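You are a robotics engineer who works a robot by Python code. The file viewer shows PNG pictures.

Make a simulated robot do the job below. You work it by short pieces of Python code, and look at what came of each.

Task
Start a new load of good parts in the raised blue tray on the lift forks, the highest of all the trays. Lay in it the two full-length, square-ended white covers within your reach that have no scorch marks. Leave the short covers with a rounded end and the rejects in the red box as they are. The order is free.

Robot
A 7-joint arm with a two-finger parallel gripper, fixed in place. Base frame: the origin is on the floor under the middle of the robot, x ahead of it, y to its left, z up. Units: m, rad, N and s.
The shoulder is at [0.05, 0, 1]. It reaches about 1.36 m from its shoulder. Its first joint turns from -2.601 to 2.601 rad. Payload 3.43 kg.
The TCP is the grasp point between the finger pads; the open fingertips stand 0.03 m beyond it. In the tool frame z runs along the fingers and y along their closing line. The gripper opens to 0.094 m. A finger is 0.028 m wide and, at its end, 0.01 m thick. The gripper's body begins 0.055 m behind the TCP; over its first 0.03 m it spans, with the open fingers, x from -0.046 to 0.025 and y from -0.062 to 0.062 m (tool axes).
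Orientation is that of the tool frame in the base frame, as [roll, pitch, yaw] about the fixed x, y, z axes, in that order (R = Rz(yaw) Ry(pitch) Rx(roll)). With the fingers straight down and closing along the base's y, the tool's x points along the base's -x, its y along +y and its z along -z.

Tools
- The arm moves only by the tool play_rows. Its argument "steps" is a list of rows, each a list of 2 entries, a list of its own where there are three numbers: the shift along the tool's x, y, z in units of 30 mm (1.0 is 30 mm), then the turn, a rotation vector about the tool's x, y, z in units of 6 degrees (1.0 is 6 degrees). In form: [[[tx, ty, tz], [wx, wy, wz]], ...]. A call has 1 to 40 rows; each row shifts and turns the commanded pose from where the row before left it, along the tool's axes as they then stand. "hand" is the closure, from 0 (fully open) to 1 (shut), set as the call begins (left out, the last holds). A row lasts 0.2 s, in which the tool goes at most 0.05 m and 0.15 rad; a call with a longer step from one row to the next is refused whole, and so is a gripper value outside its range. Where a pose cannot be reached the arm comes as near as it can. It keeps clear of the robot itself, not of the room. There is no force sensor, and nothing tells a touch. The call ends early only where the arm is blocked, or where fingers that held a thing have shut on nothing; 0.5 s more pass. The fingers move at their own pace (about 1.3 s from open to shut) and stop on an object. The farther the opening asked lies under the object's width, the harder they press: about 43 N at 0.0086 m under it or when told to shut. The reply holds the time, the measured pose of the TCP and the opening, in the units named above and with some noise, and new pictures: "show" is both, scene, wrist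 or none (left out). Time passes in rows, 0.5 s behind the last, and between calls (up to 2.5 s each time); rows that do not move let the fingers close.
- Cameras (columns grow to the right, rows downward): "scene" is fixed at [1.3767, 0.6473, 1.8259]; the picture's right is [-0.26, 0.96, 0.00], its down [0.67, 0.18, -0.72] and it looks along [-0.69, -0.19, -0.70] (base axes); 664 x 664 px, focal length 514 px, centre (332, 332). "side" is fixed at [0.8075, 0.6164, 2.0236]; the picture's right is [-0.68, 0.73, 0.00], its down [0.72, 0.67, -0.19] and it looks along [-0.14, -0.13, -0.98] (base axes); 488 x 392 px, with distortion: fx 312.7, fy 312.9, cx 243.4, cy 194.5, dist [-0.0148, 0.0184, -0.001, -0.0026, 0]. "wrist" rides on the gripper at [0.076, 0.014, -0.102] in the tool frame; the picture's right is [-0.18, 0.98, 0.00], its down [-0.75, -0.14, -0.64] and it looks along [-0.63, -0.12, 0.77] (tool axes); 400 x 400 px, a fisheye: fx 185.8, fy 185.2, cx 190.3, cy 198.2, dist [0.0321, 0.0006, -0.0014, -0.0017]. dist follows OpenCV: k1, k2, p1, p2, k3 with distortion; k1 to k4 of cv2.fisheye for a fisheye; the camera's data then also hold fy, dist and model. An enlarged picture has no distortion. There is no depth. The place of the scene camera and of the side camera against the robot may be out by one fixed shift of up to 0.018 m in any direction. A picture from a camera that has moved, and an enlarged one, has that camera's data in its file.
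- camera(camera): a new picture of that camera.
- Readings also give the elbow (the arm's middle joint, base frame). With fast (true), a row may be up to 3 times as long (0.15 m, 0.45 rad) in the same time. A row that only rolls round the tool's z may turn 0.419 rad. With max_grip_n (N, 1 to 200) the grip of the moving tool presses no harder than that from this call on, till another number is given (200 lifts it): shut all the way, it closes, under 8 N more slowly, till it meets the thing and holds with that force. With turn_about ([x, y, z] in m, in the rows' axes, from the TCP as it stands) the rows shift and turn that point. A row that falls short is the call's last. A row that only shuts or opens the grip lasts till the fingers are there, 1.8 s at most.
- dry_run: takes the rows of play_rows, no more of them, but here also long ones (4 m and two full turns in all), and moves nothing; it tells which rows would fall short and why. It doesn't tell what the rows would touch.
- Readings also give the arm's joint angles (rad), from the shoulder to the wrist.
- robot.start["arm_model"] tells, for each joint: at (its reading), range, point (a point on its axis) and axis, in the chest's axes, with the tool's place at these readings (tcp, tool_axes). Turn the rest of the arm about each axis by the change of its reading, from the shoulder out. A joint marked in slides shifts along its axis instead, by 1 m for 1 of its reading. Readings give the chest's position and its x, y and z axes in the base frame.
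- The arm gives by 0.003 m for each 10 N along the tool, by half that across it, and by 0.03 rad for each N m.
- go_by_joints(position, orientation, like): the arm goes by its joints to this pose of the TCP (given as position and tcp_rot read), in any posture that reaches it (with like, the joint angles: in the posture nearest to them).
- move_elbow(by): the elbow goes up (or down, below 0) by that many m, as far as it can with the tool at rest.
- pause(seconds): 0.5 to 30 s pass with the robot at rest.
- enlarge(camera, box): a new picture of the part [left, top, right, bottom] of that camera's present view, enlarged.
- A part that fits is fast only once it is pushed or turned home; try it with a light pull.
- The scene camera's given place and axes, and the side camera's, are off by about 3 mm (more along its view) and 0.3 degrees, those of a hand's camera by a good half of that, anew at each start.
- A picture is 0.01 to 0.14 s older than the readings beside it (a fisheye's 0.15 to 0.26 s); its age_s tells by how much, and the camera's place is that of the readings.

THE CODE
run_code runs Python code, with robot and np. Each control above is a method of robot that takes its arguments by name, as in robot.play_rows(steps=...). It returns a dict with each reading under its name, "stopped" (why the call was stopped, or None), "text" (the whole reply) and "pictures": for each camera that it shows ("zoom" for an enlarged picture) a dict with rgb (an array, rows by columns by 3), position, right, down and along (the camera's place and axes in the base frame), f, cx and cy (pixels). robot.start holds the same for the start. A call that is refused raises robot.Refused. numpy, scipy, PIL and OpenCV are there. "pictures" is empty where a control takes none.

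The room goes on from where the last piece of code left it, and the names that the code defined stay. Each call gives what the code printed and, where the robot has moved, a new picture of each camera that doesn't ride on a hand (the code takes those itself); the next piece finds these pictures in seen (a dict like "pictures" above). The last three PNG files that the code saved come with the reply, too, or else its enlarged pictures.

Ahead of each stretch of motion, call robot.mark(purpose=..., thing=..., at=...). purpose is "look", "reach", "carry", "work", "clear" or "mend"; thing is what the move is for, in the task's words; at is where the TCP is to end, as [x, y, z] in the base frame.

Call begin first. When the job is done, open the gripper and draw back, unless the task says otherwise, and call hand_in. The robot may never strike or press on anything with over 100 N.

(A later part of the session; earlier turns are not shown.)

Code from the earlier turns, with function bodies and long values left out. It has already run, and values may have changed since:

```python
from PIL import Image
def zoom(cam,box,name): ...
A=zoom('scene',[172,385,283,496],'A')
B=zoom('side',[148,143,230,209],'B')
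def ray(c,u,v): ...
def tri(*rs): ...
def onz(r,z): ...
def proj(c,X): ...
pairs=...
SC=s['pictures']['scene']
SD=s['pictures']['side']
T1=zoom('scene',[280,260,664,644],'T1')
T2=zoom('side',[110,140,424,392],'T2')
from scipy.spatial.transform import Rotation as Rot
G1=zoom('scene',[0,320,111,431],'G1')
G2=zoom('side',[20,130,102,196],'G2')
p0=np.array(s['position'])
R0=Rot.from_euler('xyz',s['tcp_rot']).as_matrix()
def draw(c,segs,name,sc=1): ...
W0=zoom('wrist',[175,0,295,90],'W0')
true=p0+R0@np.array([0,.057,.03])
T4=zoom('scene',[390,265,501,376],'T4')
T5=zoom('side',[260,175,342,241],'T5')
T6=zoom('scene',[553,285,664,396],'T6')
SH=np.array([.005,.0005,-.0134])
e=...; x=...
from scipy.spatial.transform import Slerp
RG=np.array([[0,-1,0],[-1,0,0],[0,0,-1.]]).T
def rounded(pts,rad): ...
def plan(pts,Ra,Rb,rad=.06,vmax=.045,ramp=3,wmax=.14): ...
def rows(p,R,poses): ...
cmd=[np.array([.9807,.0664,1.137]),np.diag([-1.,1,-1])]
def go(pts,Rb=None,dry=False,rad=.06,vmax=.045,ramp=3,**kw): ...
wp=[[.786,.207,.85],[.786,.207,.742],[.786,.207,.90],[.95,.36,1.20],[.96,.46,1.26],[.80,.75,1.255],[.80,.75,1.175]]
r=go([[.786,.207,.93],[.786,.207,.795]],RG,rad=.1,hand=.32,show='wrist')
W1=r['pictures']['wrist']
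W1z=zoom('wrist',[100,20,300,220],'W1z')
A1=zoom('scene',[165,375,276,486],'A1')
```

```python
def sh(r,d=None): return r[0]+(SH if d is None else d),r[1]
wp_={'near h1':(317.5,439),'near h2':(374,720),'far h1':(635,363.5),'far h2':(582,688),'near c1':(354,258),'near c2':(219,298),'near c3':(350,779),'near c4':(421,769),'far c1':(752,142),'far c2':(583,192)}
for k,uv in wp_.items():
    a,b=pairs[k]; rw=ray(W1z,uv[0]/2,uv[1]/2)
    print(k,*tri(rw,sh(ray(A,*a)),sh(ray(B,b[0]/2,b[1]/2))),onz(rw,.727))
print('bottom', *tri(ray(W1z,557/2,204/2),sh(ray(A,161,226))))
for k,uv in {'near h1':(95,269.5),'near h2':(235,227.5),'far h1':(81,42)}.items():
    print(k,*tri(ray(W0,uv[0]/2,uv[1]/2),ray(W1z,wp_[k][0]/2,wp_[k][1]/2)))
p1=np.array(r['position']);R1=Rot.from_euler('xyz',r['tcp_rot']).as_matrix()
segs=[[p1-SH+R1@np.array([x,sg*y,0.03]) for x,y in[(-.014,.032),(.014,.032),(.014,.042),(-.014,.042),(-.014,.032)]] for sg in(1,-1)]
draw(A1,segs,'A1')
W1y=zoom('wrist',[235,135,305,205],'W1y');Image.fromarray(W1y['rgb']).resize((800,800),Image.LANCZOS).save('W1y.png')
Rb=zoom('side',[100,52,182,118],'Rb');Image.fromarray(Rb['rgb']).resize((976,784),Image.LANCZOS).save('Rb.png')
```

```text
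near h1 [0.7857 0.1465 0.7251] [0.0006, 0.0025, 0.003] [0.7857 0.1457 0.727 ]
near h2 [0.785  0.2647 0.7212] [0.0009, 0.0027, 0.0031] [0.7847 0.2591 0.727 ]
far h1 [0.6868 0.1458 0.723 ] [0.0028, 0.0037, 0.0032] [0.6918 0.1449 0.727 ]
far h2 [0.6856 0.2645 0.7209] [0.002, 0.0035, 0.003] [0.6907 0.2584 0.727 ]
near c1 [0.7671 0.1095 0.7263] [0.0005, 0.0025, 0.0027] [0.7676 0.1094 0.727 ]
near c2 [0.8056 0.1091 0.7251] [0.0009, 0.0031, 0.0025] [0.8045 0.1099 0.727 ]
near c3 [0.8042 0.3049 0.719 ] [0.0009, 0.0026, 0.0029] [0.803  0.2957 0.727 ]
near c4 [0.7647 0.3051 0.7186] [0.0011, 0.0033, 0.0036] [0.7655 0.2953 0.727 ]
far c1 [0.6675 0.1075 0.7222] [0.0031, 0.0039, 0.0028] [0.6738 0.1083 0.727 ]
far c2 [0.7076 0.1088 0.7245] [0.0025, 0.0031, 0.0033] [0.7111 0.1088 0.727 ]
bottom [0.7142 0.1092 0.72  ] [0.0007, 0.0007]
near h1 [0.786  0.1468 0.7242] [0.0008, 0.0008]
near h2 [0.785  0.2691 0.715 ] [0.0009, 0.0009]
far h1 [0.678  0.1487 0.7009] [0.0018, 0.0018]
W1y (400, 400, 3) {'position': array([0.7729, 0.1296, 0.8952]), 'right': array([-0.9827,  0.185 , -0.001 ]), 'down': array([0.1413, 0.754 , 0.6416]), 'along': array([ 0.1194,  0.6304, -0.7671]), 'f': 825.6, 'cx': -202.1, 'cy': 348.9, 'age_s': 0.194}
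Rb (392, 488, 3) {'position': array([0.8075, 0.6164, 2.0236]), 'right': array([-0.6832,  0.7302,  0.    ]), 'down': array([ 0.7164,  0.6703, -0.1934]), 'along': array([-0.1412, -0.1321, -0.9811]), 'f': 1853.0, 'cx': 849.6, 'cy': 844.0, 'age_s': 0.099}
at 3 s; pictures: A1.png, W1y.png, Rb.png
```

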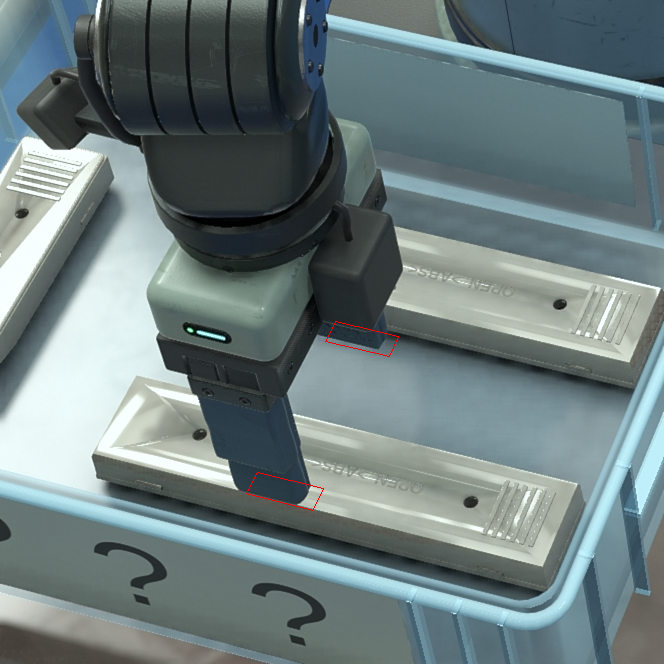

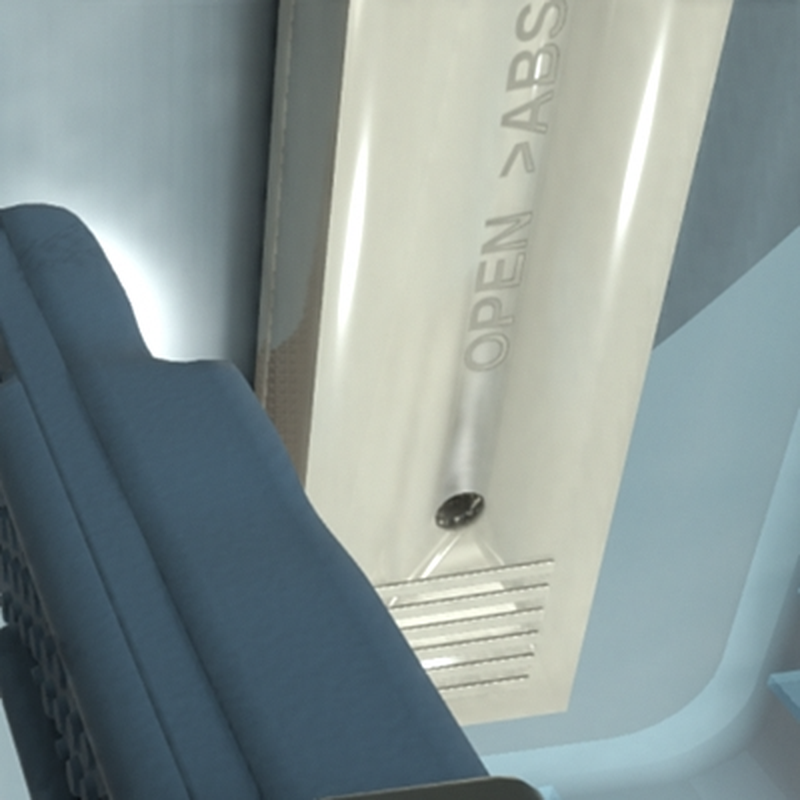

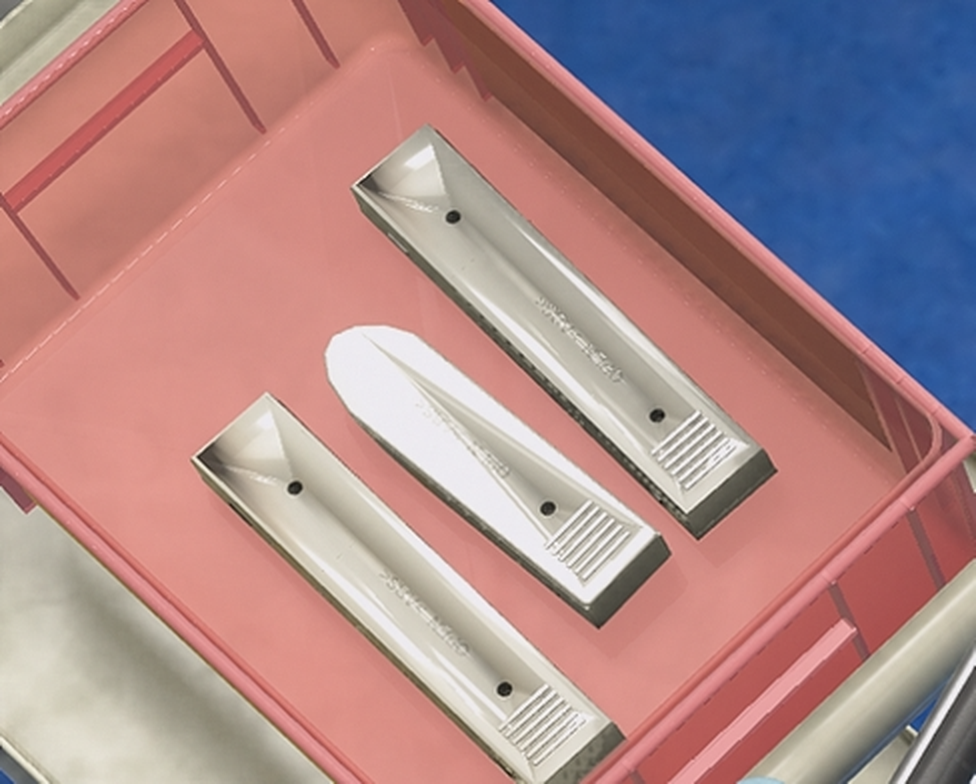

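```python
B1=zoom('side',[136,138,218,204],'B1')
segs=[[p1-SH+R1@np.array([x,sg*y,0.03]) for x,y in[(-.014,.032),(.014,.032),(.014,.042),(-.014,.042),(-.014,.032)]] for sg in(1,-1)]
segs.append([p1-SH+R1@np.array([x,y,-.055]) for x,y in[(-.023,.0465),(.023,.0465),(.023,-.0465),(-.023,-.0465),(-.023,.0465)]])
draw(B1,segs,'B1',2);draw(A1,segs,'A1',2)
W1x=zoom('wrist',[110,120,290,300],'W1x')
segs=[np.array(x)+SH for x in segs]
draw(W1x,segs,'W1x',2)
```

```text
B1 (392, 488, 3) {'position': array([0.8075, 0.6164, 2.0236]), 'right': array([-0.6832,  0.7302,  0.    ]), 'down': array([ 0.7164,  0.6703, -0.1934]), 'along': array([-0.1412, -0.1321, -0.9811]), 'f': 1857.6, 'cx': 637.8, 'cy': 335.1, 'age_s': 0.099}
W1x (400, 400, 3) {'position': array([0.7729, 0.1296, 0.8952]), 'right': array([-0.9827,  0.185 , -0.001 ]), 'down': array([0.1413, 0.754 , 0.6416]), 'along': array([ 0.1194,  0.6304, -0.7671]), 'f': 343.0, 'cx': 174.4, 'cy': 169.0, 'age_s': 0.194}
at 3 s; pictures: B1.png, A1.png, W1x.png
```

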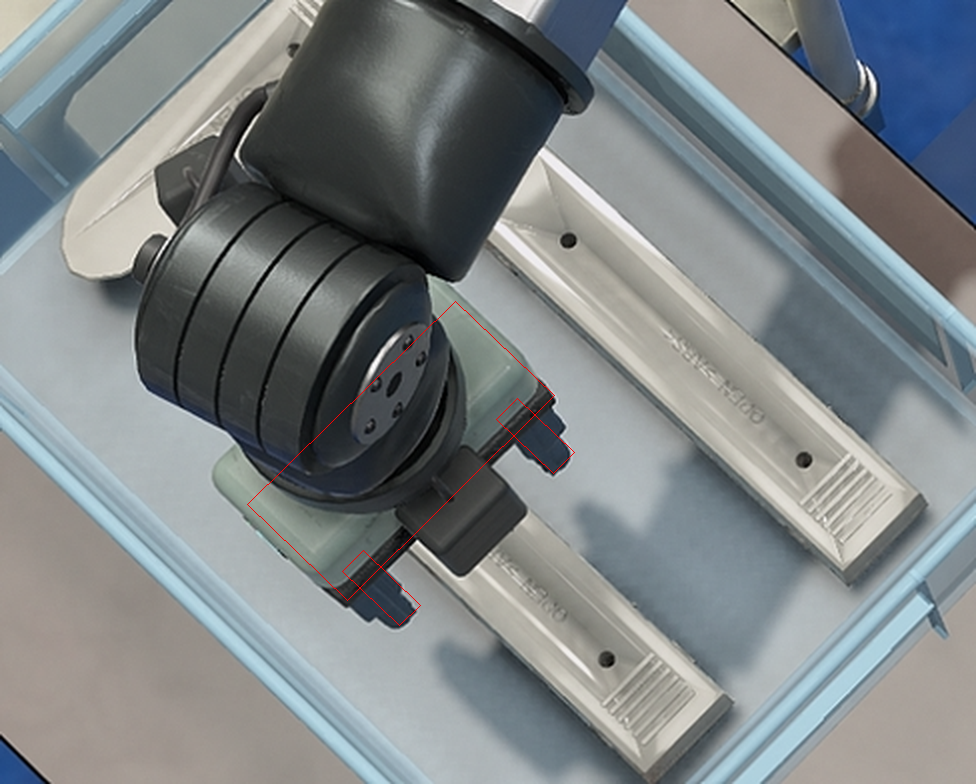

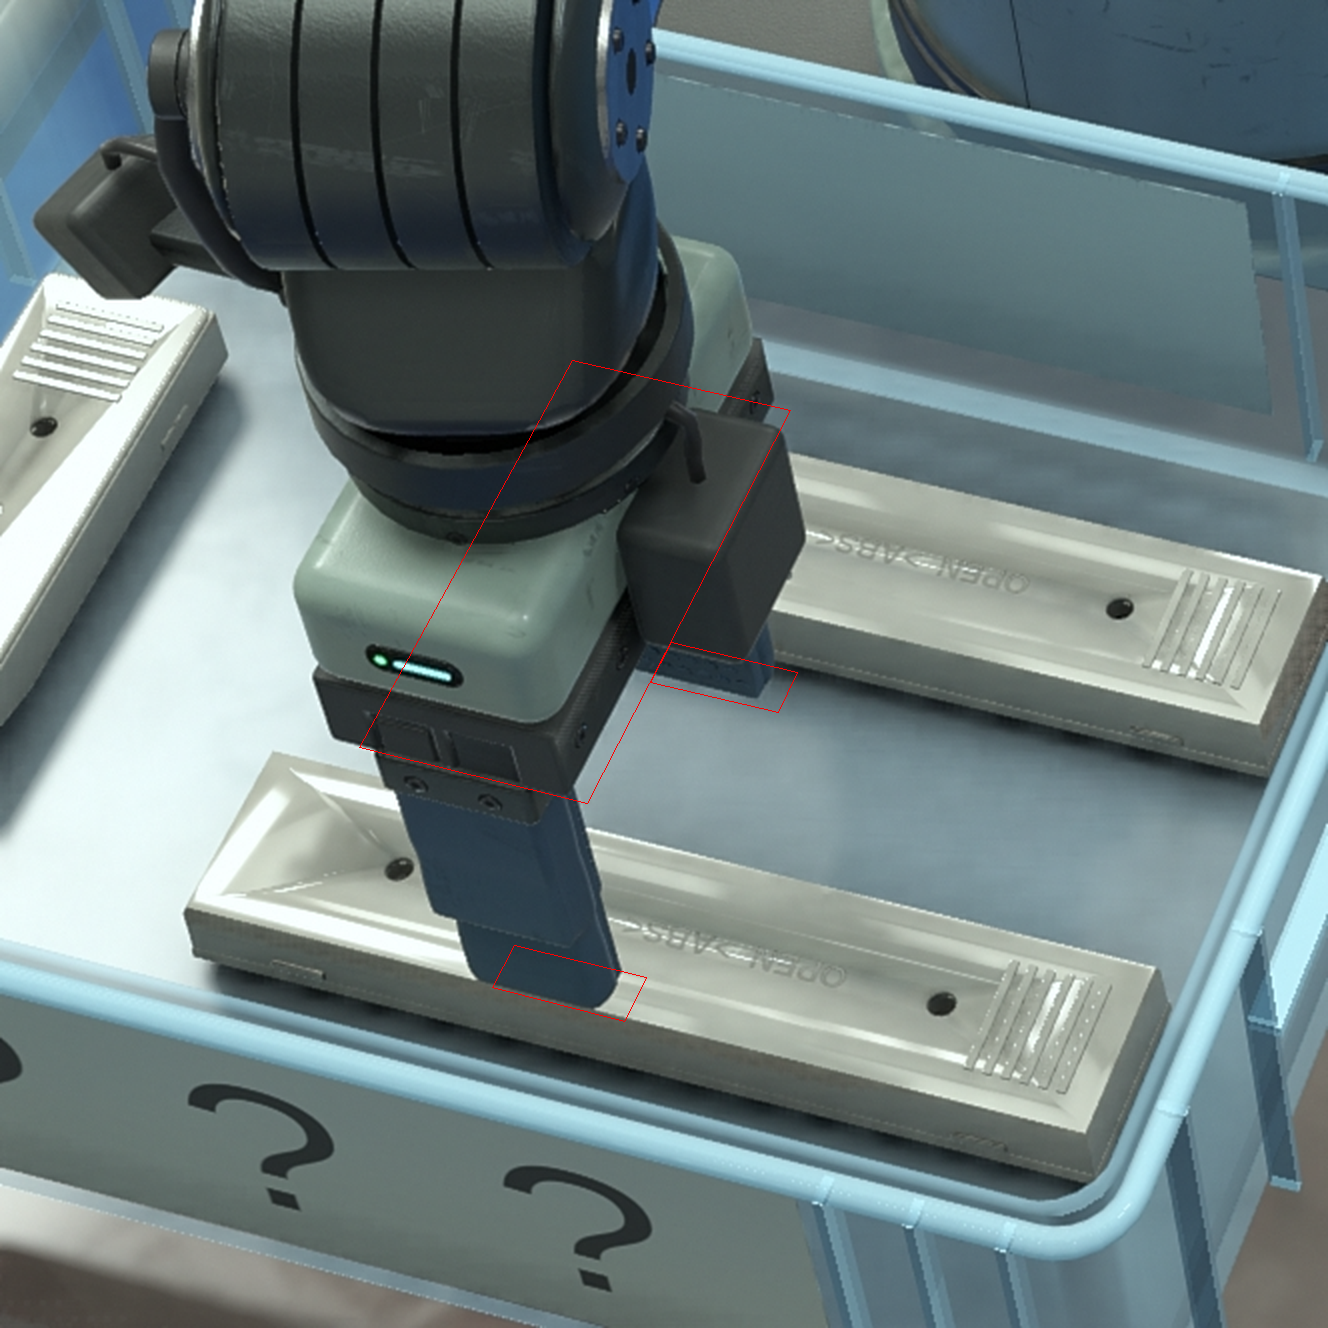

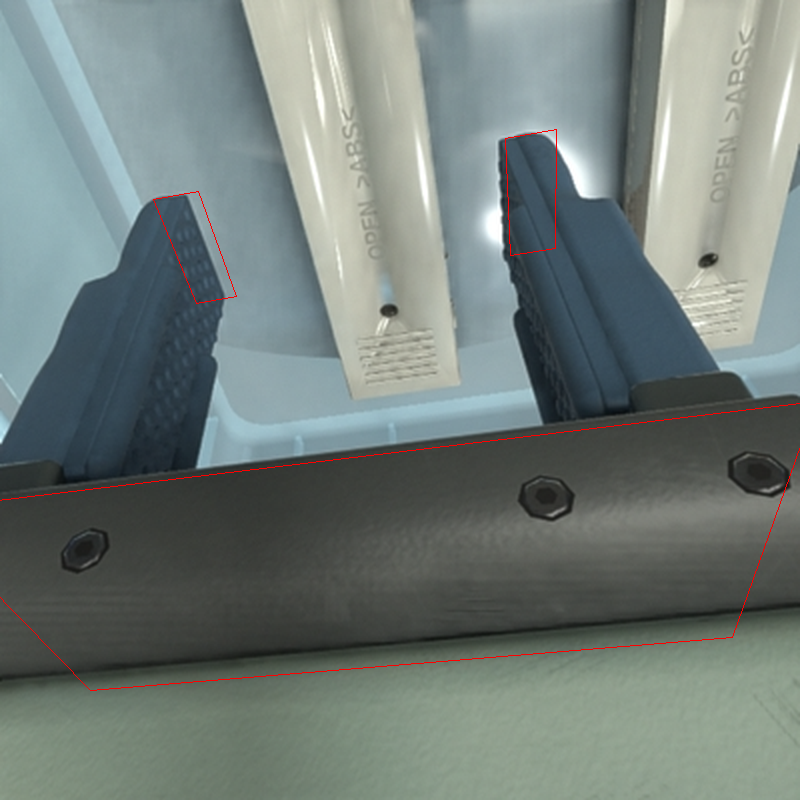

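```python
from scipy.optimize import least_squares
obs=[] # (camname, cam, pose, key, uv, sigma_px)
P0=(p0,R0);P1=(p1,R1)
def O(n,c,key,uv,sc=1,pose=None,sg=1.): obs.append((n,c,pose,key,np.array(uv,float)/sc,sg))
for k,(a,b) in pairs.items():
    sg=.8 if ' h' in k else 2
    O('scene',A,k,a,sg=sg);O('side',B,k,b,2,sg=sg)
for k,uv in wp_.items(): O('wrist',W1z,k,uv,2,P1,.7)
for k,uv in {'near h1':(95,269.5),'near h2':(235,227.5),'far h1':(81,42)}.items(): O('wrist',W0,k,uv,2,P0,1.)
O('scene',G1,('rail',-1,1),(365,424),1,P0,3);O('side',G2,('rail',-1,1),(459,581),2,P0,2)
O('scene',G1,('rail',1,1),(470,291),1,P0,3);O('side',G2,('rail',1,1),(614,438),2,P0,2)
O('scene',G1,('tool',0,.057,.03),(554,560),1,P0,5);O('side',G2,('tool',0,.057,.03),(752,623),2,P0,3)
O('scene',A1,('rail',-1,-1),(563,797),2,P1,2);O('side',B1,('rail',-1,-1),(346,606),2,P1,1.5)
O('scene',A1,('rail',1,-1),(331,739),2,P1,2)
O('scene',A1,('rail',-1,1),(774,402),2,P1,2);O('side',B1,('rail',-1,1),(555,399),2,P1,1.5)
O('scene',A1,('tool',-.014,.032,.03),(759,699),2,P1,3)
O('wrist',W1x,('tool',.014,-.032,.03),(191,193),2,P1,2);O('wrist',W1x,('tool',.014,.032,.03),(498,139),2,P1,2)
O('wrist',W1,('rail',1,1),(752,530),2.5,P1,1.5);O('wrist',W1,('rail',1,-1),(203,597),2.5,P1,1.5)
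for k,(a,b) in {'floor':((188,272),(389,355)),'rim':((152,118),(411,202)),'rimin':((189,152),(416,286))}.items():
    O('scene',T4,k,a,sg=1.5);O('side',T5,k,b,2)
for k,(a,b) in {'floor2':((305,347),(853,460)),'rim2':((425,209),(910,467)),'rim2in':((381,232),(888,467))}.items():
    O('scene',T6,k,a,sg=1.5);O('side',T2,k,b,2)
O('scene',T1,'rim3',(112,541));O('side',T2,'rim3',(111,659),2)
CN=['scene','side','wrist']
def corr(n,c,x,pose=None):
    i=CN.index(n)*6; t=x[i:i+3]; w=x[i+3:i+6]
    if n=='wrist': t=pose[1]@t; w=pose[1]@w
    else: t=t+x[18:21]
    Q=Rot.from_rotvec(w).as_matrix(); d=dict(c); d['position']=np.array(c['position'])+t
    for k in('right','down','along'): d[k]=Q@np.array(c[k])
    return d
def BA():
    keys=sorted({o[3] for o in obs if isinstance(o[3],str)})
    X0=[tri(*[ray(o[1],*o[4]) for o in obs if o[3]==k])[0] for k in keys]
    def f(x):
        res=[]
        for n,c,pose,k,uv,sg in obs:
            if isinstance(k,str): i=23+3*keys.index(k);X=x[i:i+3]
            elif k[0]=='rail': X=pose[0]+pose[1]@np.array([k[1]*x[21],k[2]*x[22],-.055])
            else: X=pose[0]+pose[1]@np.array(k[1:])
            res+=list((proj(corr(n,c,x,pose),X)[0]-uv)/sg)
        for i,n in enumerate(CN):
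            m=.55 if n=='wrist' else 1
            res+=list(x[i*6:i*6+3]/(.003*m))+list(x[i*6+3:i*6+6]/(.004*m))
        res+=list(x[18:21]/.01)
        return np.array(res)
    so=least_squares(f,np.r_[np.zeros(21),.023,.0465,np.ravel(X0)],x_scale=.003,loss='soft_l1')
    sd=np.sqrt(np.diag(np.linalg.inv(so.jac.T@so.jac)))
    print(so.cost,so.x[:23])
    for i,k in enumerate(keys): print(k,so.x[23+3*i:26+3*i],sd[23+3*i:26+3*i])
    rr=so.fun[:2*len(obs)].reshape(-1,2)
    for o,e in zip(obs,rr):
        if np.abs(e).max()>2: print('res',o[0],o[3],e)
    return so.x
XB=BA()
```

```text
18.080393447731858 [-0.0016  0.0013 -0.0022  0.0039 -0.0057  0.003   0.0017 -0.0011  0.0013
  0.0011  0.0002  0.0047  0.0002  0.002  -0.0009  0.0017 -0.0015  0.
  0.0008  0.0018 -0.0082  0.0233  0.0477]
far c1 [0.6649 0.1069 0.7156] [0.0014 0.0006 0.0025]
far c2 [0.7051 0.1076 0.7161] [0.0011 0.0006 0.0027]
far c3 [0.7041 0.3073 0.7187] [0.0018 0.0013 0.0035]
far c3 bottom [0.7049 0.3055 0.7011] [0.002  0.0014 0.0039]
far c4 [0.6639 0.3065 0.7169] [0.0019 0.0013 0.0035]
far h1 [0.6846 0.1462 0.7181] [0.0007 0.0005 0.0013]
far h2 [0.684  0.2662 0.718 ] [0.0006 0.0005 0.0011]
floor [0.6095 0.6224 1.1389] [0.0021 0.0016 0.0023]
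floor2 [0.6083 0.9587 1.1392] [0.0041 0.0028 0.0041]
near c1 [0.7656 0.1082 0.7172] [0.0006 0.0006 0.002 ]
near c2 [0.8049 0.1088 0.7177] [0.0006 0.0005 0.0016]
near c3 [0.8036 0.3073 0.7165] [0.0007 0.0008 0.0012]
near c3 bottom [0.8052 0.3057 0.7013] [0.0018 0.0014 0.0038]
near c4 [0.7636 0.3071 0.7162] [0.0007 0.0008 0.0012]
near h1 [0.7848 0.1468 0.7185] [0.0005 0.0004 0.0011]
near h2 [0.7843 0.2669 0.7183] [0.0006 0.0005 0.001 ]
rim [0.5896 0.6022 1.1838] [0.0022 0.0017 0.0022]
rim2 [0.5913 0.9773 1.1867] [0.0039 0.0028 0.0037]
rim2in [0.6033 0.9644 1.1849] [0.0038 0.0028 0.0036]
rim3 [1.1461 0.6043 1.182 ] [0.0015 0.0019 0.0027]
rimin [0.6036 0.6161 1.1839] [0.0022 0.0017 0.0022]
res wrist far h1 [2.109  0.3156]
res wrist far h1 [-2.0329  0.8613]
res scene ('rail', -1, 1) [-0.1705 -3.0903]
at 3 s; pictures: none, as the robot has not moved
```

```python
robot.mark(purpose='reach',thing='first full-length white cover',at=[.785,.208,.7345])
r=go([[.785,.208,.7345]],vmax=.022,ramp=2)
Z=[[[0,0,0],[0,0,0]]]
r=robot.play_rows(steps=Z,hand=1,max_grip_n=25,show='wrist');print(r['text'])
g1=r
W2=r['pictures']['wrist'];Image.fromarray(W2['rgb']).resize((800,800),Image.LANCZOS).save('W2.png')
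W2z=zoom('wrist',[100,40,300,240],'W2z');Image.fromarray(W2z['rgb']).resize((800,800),Image.LANCZOS).save('W2z.png')
A2=zoom('scene',[165,385,276,496],'A2')
```

```text
4 rows; cmd [0.785  0.208  0.7345] stopped None
time_s: 4.4
position: [0.7834, 0.208, 0.7356]
tcp_rot: [3.141, 0.0, -1.573]
grip_width: 0.064
joint angles: [-0.276, 1.485, 0.133, 0.133, 0.0, -1.485, -1.293]
elbow: [0.6898, 0.179, 0.9448]
joints allow a turn about the tool's z of: [4.189, -1.571]
chest position: [-0.0003, -0.0005, 0.9998]
chest axes: [[1.0, 0.0, 0.0], [0.0, 1.0, 0.0], [0.0, 0.0, 1.0]]
time_s: 5.9
position: [0.7835, 0.208, 0.7356]
tcp_rot: [3.141, 0.0, -1.573]
grip_width: 0.0414
joint angles: [-0.276, 1.485, 0.133, 0.133, 0.0, -1.485, -1.293]
elbow: [0.6898, 0.179, 0.9448]
joints allow a turn about the tool's z of: [4.189, -1.571]
chest position: [-0.0003, -0.0005, 0.9998]
chest axes: [[1.0, 0.0, 0.0], [0.0, 1.0, 0.0], [0.0, 0.0, 1.0]]
W2z (400, 400, 3) {'position': array([0.7703, 0.132 , 0.837 ]), 'right': array([-0.9831,  0.1833, -0.0004]), 'down': array([0.1403, 0.7537, 0.642 ]), 'along': array([ 0.1179,  0.6311, -0.7666]), 'f': 249.6, 'cx': 174.8, 'cy': 330.5, 'age_s': 0.201}
A2 (664, 664, 3) {'position': array([1.3767, 0.6473, 1.8259]), 'right': array([-0.2633,  0.9647,  0.    ]), 'down': array([ 0.673 ,  0.1837, -0.7165]), 'along': array([-0.6912, -0.1886, -0.6976]), 'f': 3072.1, 'cx': 999.0, 'cy': -317.0, 'age_s': 0.116}
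at 6 s; pictures: scene, side, W2.png, W2z.png, A2.png
```

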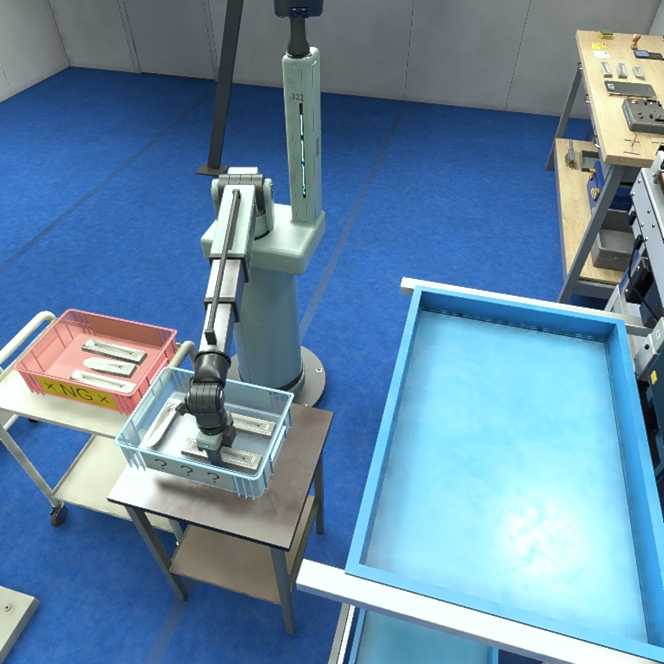

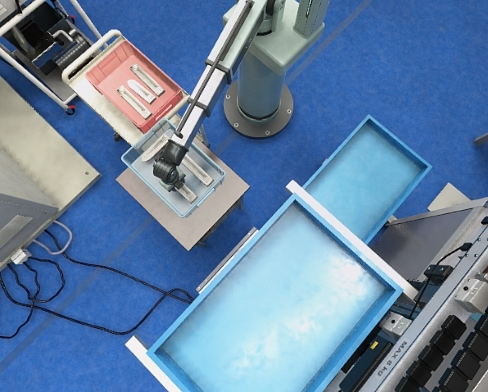

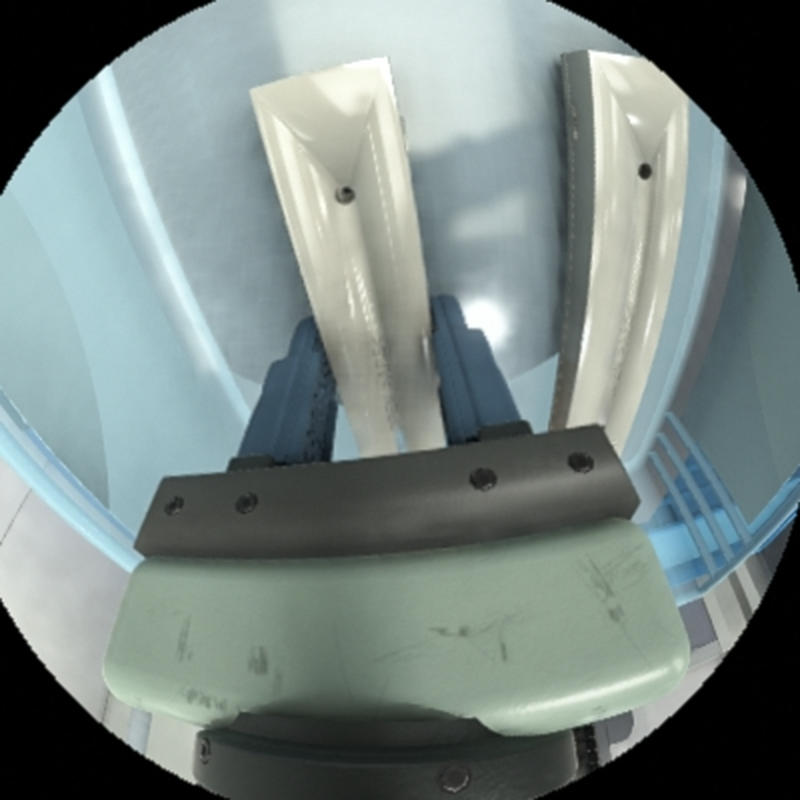

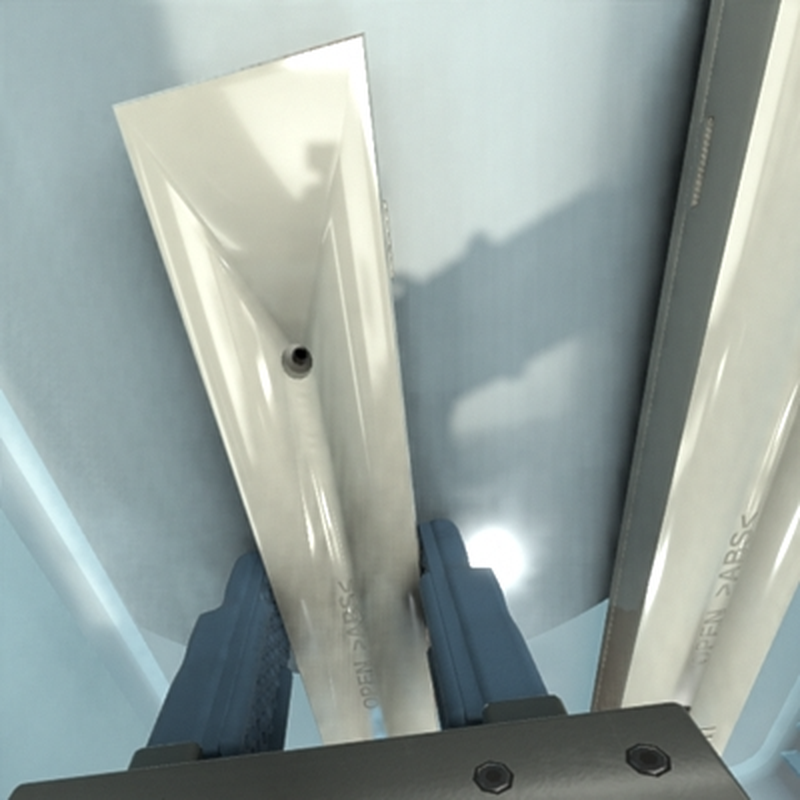

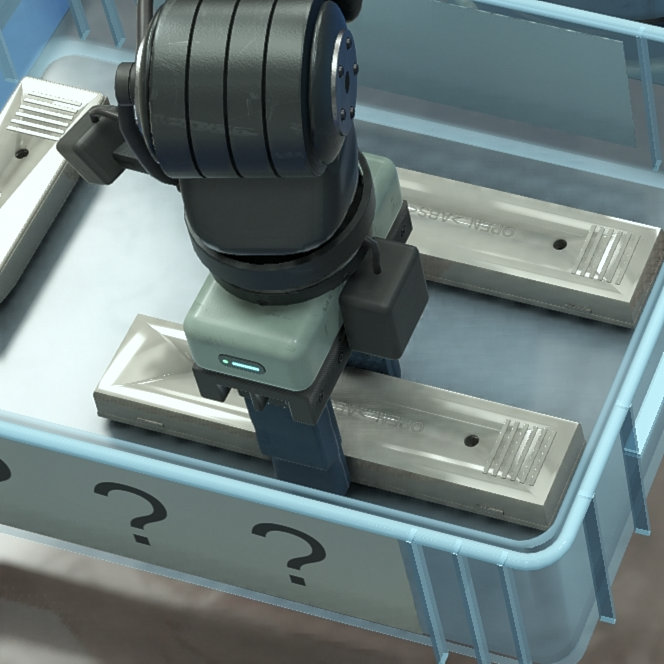

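```python
path1=[[.785,.208,.89],[.955,.41,1.258],[.80,.75,1.255],[.80,.75,1.195]]
ps=go(path1,dry=True,rad=[.07,.09,.035])
for p,_ in ps: print(p, 'lead y %.3f trail y %.3f bottom-rim %.3f'%(p[1]+.1,p[1]-.1,p[2]-.038-1.184))
```

```text
25 every row is in reach
[0.785  0.208  0.7458] lead y 0.308 trail y 0.108 bottom-rim -0.476
[0.785  0.208  0.7767] lead y 0.308 trail y 0.108 bottom-rim -0.445
[0.785 0.208 0.819] lead y 0.308 trail y 0.108 bottom-rim -0.403
[0.7876 0.2111 0.8624] lead y 0.311 trail y 0.111 bottom-rim -0.360
[0.7958 0.2208 0.9042] lead y 0.321 trail y 0.121 bottom-rim -0.318
[0.8093 0.2369 0.9425] lead y 0.337 trail y 0.137 bottom-rim -0.280
[0.8257 0.2563 0.978 ] lead y 0.356 trail y 0.156 bottom-rim -0.244
[0.8421 0.2758 1.0136] lead y 0.376 trail y 0.176 bottom-rim -0.208
[0.8585 0.2953 1.0491] lead y 0.395 trail y 0.195 bottom-rim -0.173
[0.8749 0.3148 1.0846] lead y 0.415 trail y 0.215 bottom-rim -0.137
[0.8913 0.3343 1.1201] lead y 0.434 trail y 0.234 bottom-rim -0.102
[0.9077 0.3538 1.1557] lead y 0.454 trail y 0.254 bottom-rim -0.066
[0.924  0.3735 1.1912] lead y 0.474 trail y 0.274 bottom-rim -0.031
[0.9355 0.3997 1.224 ] lead y 0.500 trail y 0.300 bottom-rim 0.002
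[0.9357 0.4362 1.2473] lead y 0.536 trail y 0.336 bottom-rim 0.025
[0.924  0.477  1.2567] lead y 0.577 trail y 0.377 bottom-rim 0.035
[0.9063 0.5169 1.2571] lead y 0.617 trail y 0.417 bottom-rim 0.035
[0.8881 0.5567 1.2567] lead y 0.657 trail y 0.457 bottom-rim 0.035
[0.87   0.5965 1.2564] lead y 0.696 trail y 0.496 bottom-rim 0.034
[0.8519 0.6363 1.256 ] lead y 0.736 trail y 0.536 bottom-rim 0.034
[0.8337 0.676  1.2557] lead y 0.776 trail y 0.576 bottom-rim 0.034
[0.8156 0.7158 1.2553] lead y 0.816 trail y 0.616 bottom-rim 0.033
[0.8012 0.7475 1.2369] lead y 0.847 trail y 0.647 bottom-rim 0.015
[0.8    0.75   1.2063] lead y 0.850 trail y 0.650 bottom-rim -0.016
[0.8   0.75  1.195] lead y 0.850 trail y 0.650 bottom-rim -0.027
at 6 s; pictures: scene, side
```

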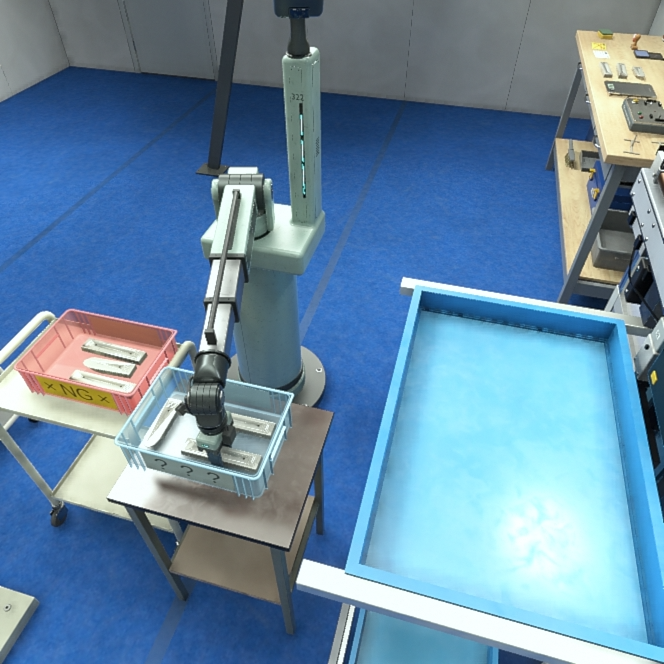

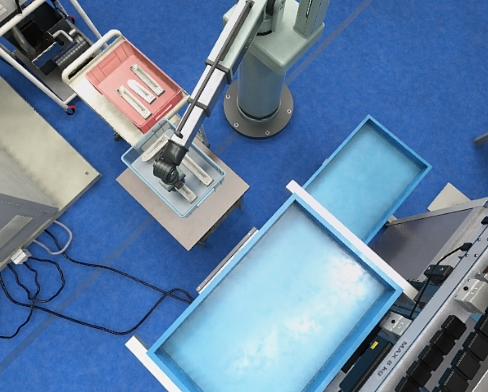

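```python
robot.mark(purpose='carry',thing='first full-length white cover, to the raised blue tray',at=[.80,.75,1.176])
path1[-1]=[.80,.75,1.198]
r=go(path1,rad=[.07,.09,.035],ramp=4)
W3z=zoom('wrist',[100,40,300,240],'W3z');Image.fromarray(W3z['rgb']).resize((800,800),Image.LANCZOS).save('W3z.png')
u=proj(SC,[.80,.75,1.19])[0];print(u);A3=zoom('scene',[int(u[0]-80),int(u[1]-80),int(u[0]+80),int(u[1]+80)],'A3')
Image.fromarray(A3['rgb']).resize((1328,1328),Image.LANCZOS).save('A3.png')
u=proj(SD,[.80,.75,1.19])[0];print(u);B3=zoom('side',[int(u[0]-55),int(u[1]-44),int(u[0]+55),int(u[1]+44)],'B3')
Image.fromarray(B3['rgb']).resize((976,784),Image.LANCZOS).save('B3.png')
```

```text
26 rows; cmd [0.8   0.75  1.198] stopped None
time_s: 11.5
position: [0.8003, 0.7495, 1.1979]
tcp_rot: [3.141, 0.0, -1.573]
grip_width: 0.0414
joint angles: [-0.785, 1.93, 0.316, 0.316, 0.0, -1.93, -0.784]
elbow: [0.7321, 0.6842, 1.3616]
joints allow a turn about the tool's z of: [3.665, -2.094]
chest position: [-0.0003, -0.0005, 0.9998]
chest axes: [[1.0, 0.0001, 0.0], [-0.0001, 1.0, 0.0], [0.0, 0.0, 1.0]]
W3z (400, 400, 3) {'position': array([0.7851, 0.6734, 1.3   ]), 'right': array([-0.9828,  0.1851,  0.0012]), 'down': array([0.1427, 0.7537, 0.6415]), 'along': array([ 0.1178,  0.6306, -0.7671]), 'f': 249.6, 'cx': 174.8, 'cy': 330.5, 'age_s': 0.194}
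[488.6172 385.9093]
A3 (664, 664, 3) {'position': array([1.3767, 0.6473, 1.8259]), 'right': array([-0.2633,  0.9647,  0.    ]), 'down': array([ 0.673 ,  0.1837, -0.7165]), 'along': array([-0.6912, -0.1886, -0.6976]), 'f': 2131.3, 'cx': -315.4, 'cy': 112.0, 'age_s': 0.11}
[283.2744 290.0387]
B3 (392, 488, 3) {'position': array([0.8075, 0.6164, 2.0236]), 'right': array([-0.6832,  0.7302,  0.    ]), 'down': array([ 0.7164,  0.6703, -0.1934]), 'along': array([-0.1412, -0.1321, -0.9811]), 'f': 1377.3, 'cx': 67.8, 'cy': -226.5, 'age_s': 0.099}
at 12 s; pictures: scene, side, W3z.png, A3.png, B3.png
```

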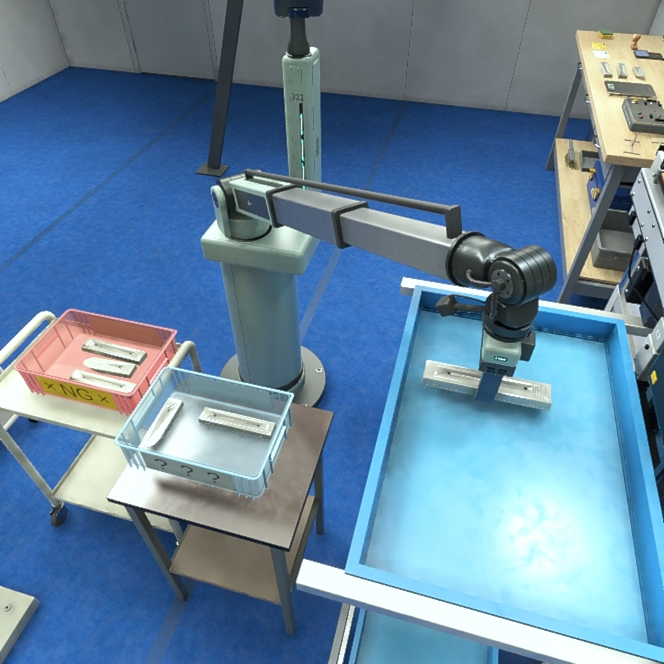

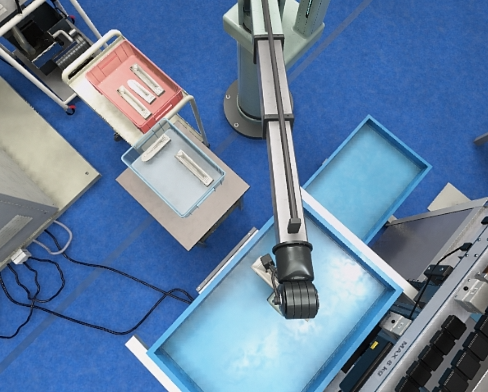

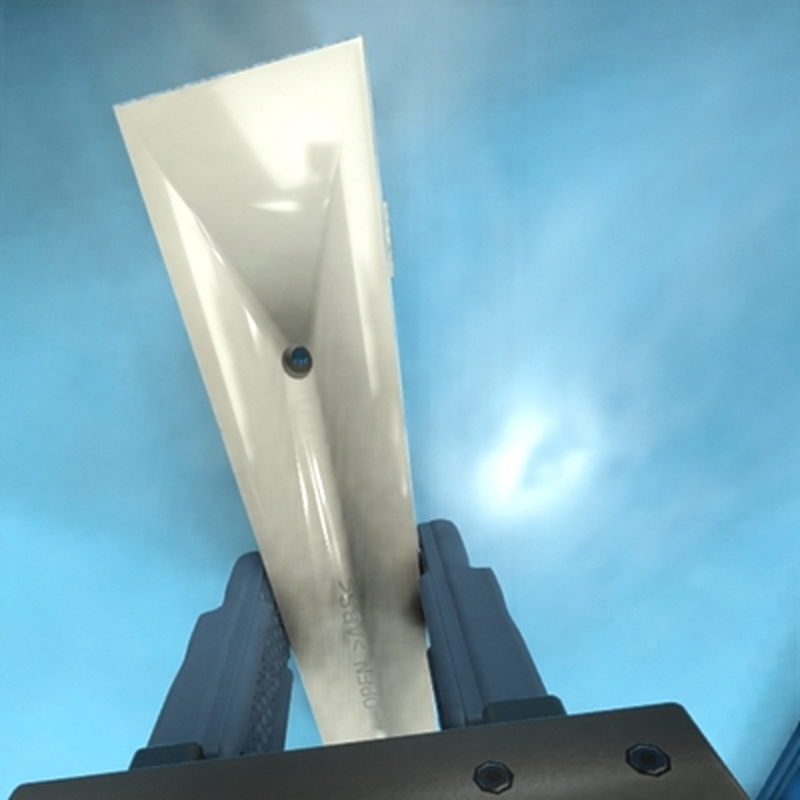

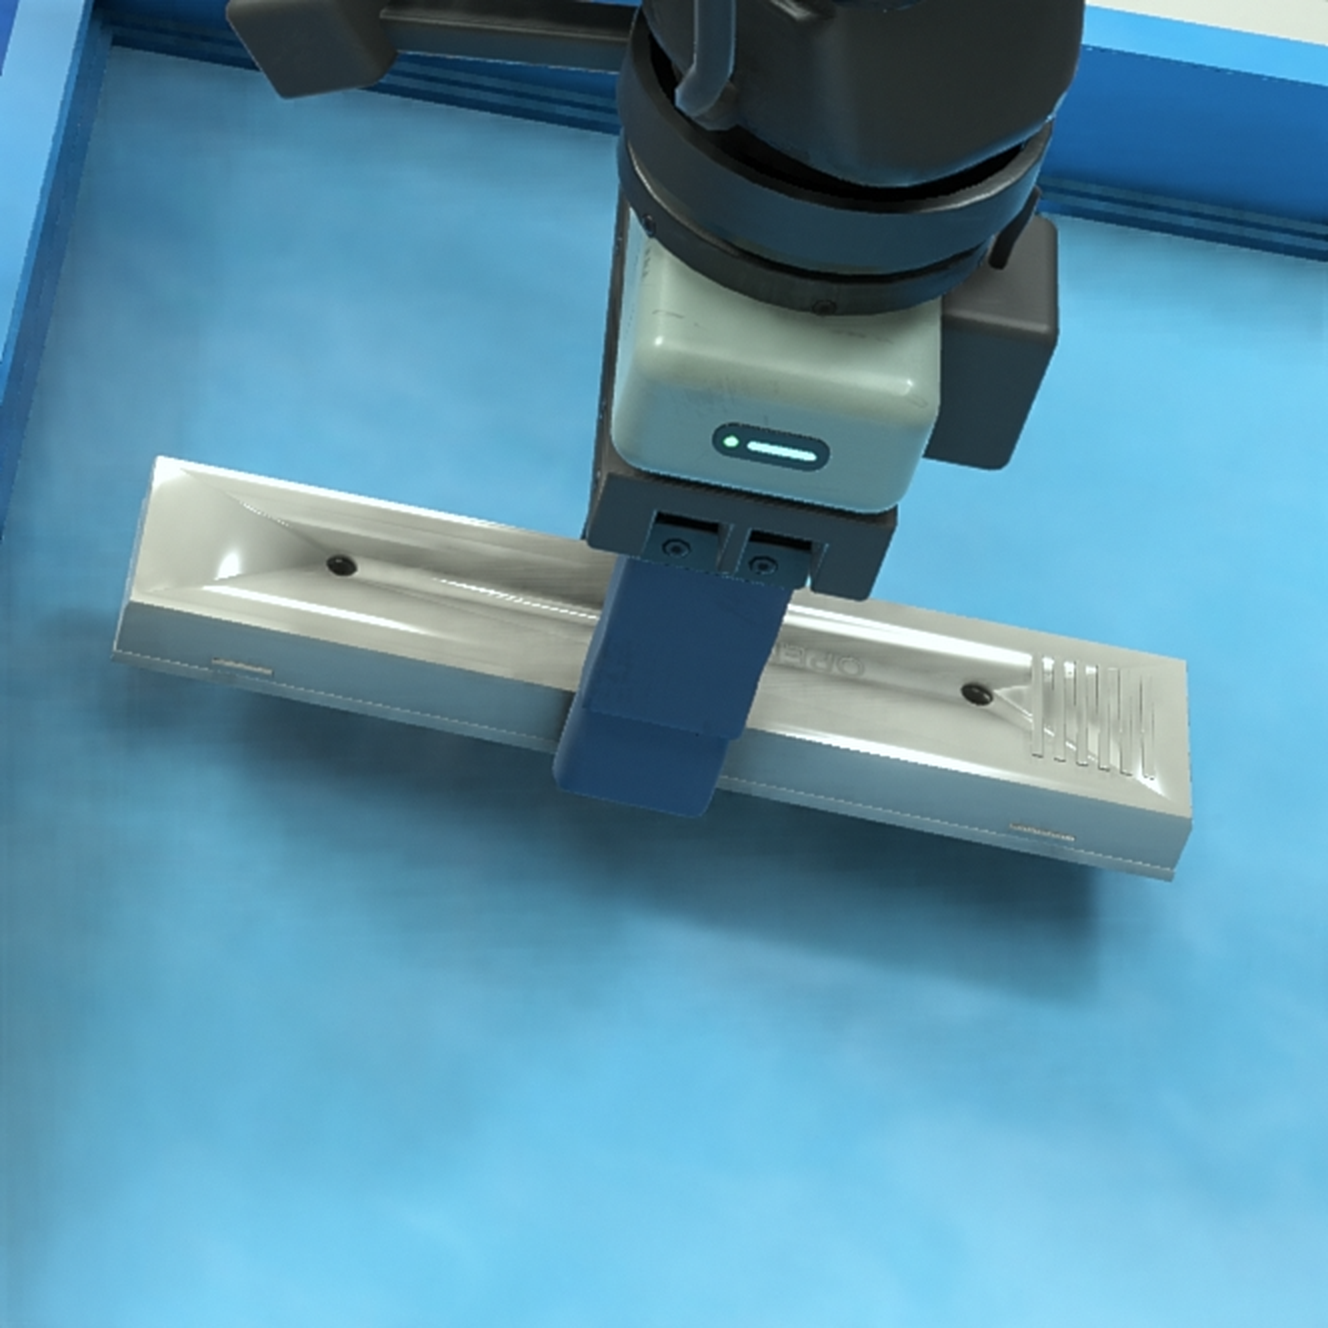

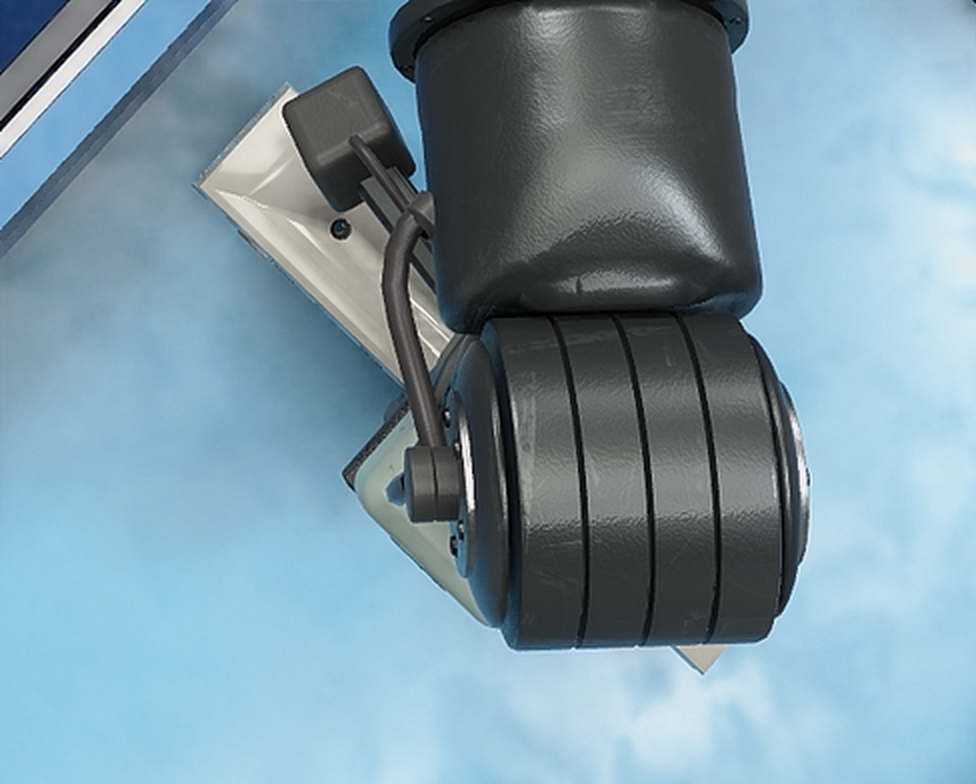

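```python
def pose(r): return np.array(r['position']),Rot.from_euler('xyz',r['tcp_rot']).as_matrix()
P3=pose(r)
O('scene',A3,('rail',1,-1),(584,544),2,P3,2);O('scene',A3,('rail',-1,-1),(868,603),2,P3,2);O('side',B3,('rail',1,-1),(341,473),2,P3,1.5)
for k,a,b,c in[('held h1',(342,565),(340,228),(297.5,360.5)),('held c1',(157,456),None,(361,37)),('held c2',(130,600),(202,187),(114,105)),('held c2b',(111,660),(192,185),None),('held c3',(1192,820),(703,674),None)]:
    O('scene',A3,k,a,2)
    if b:O('side',B3,k,b,2)
    if c:O('wrist',W3z,k,c,2,P3)
O('scene',A3,'floor',(111,45),2)
XB=BA()
W3=robot.camera(camera='wrist')['pictures']['wrist']
def rect(x0,x1,y0,y1,z): 
    c=np.array([[x0,y0,z],[x1,y0,z],[x1,y1,z],[x0,y1,z],[x0,y0,z]]);return np.vstack([np.linspace(c[i],c[i+1],30) for i in range(4)])
draw(corr('wrist',W3,XB,P3),[rect(.609,1.125,.6225,.958,1.139)],'W3',3)
```

```text
26.12831487979815 [-0.0016  0.001  -0.0024  0.005  -0.0059  0.001   0.0019 -0.001   0.0015
  0.0027  0.0003  0.0029 -0.0004  0.0015 -0.0002  0.0009 -0.0008 -0.0005
  0.0016 -0.     -0.0079  0.0236  0.0471]
far c1 [0.6649 0.1072 0.7145] [0.0014 0.0006 0.0026]
far c2 [0.7053 0.108  0.7156] [0.0011 0.0006 0.003 ]
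far c3 [0.7044 0.3077 0.7184] [0.0018 0.0013 0.0035]
far c3 bottom [0.7052 0.3058 0.7008] [0.002  0.0014 0.0039]
far c4 [0.6642 0.3069 0.7166] [0.0018 0.0013 0.0035]
far h1 [0.6846 0.1466 0.7176] [0.0006 0.0004 0.0014]
far h2 [0.6842 0.2666 0.7175] [0.0006 0.0005 0.0011]
floor [0.6103 0.6223 1.1388] [0.001  0.0005 0.0012]
floor2 [0.6096 0.9588 1.1393] [0.003  0.0015 0.0029]
held c1 [0.7773 0.6504 1.1803] [0.0005 0.0004 0.0011]
held c2 [0.8176 0.6504 1.1816] [0.0004 0.0004 0.0008]
held c2b [0.8196 0.6493 1.1651] [0.0008 0.0005 0.0012]
held c3 [0.8189 0.8483 1.1822] [0.0009 0.0007 0.0013]
held h1 [0.7977 0.6897 1.1817] [0.0006 0.0005 0.001 ]
near c1 [0.7658 0.1088 0.7173] [0.0005 0.0005 0.002 ]
near c2 [0.805  0.1093 0.7177] [0.0005 0.0005 0.0016]
near c3 [0.8038 0.3074 0.716 ] [0.0007 0.0007 0.0011]
near c3 bottom [0.8056 0.3059 0.701 ] [0.0018 0.0014 0.0039]
near c4 [0.7638 0.3073 0.7157] [0.0007 0.0008 0.0012]
near h1 [0.785  0.1471 0.7184] [0.0005 0.0004 0.0011]
near h2 [0.7846 0.2671 0.7179] [0.0006 0.0005 0.001 ]
rim [0.5904 0.6021 1.1836] [0.001  0.0005 0.0013]
rim2 [0.5926 0.9775 1.1868] [0.0026 0.0015 0.0024]
rim2in [0.6046 0.9645 1.185 ] [0.0025 0.0014 0.0023]
rim3 [1.147  0.6032 1.1824] [0.001  0.0008 0.0023]
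rimin [0.6043 0.616  1.1838] [0.001  0.0005 0.0013]
res wrist far h1 [2.7218 0.3026]
res scene ('rail', -1, -1) [ 0.7984 -2.0301]
res scene ('rail', 1, -1) [ 0.3187 -2.0907]
res scene ('rail', -1, 1) [-0.351  -2.8623]
at 12 s; pictures: W3.png
```

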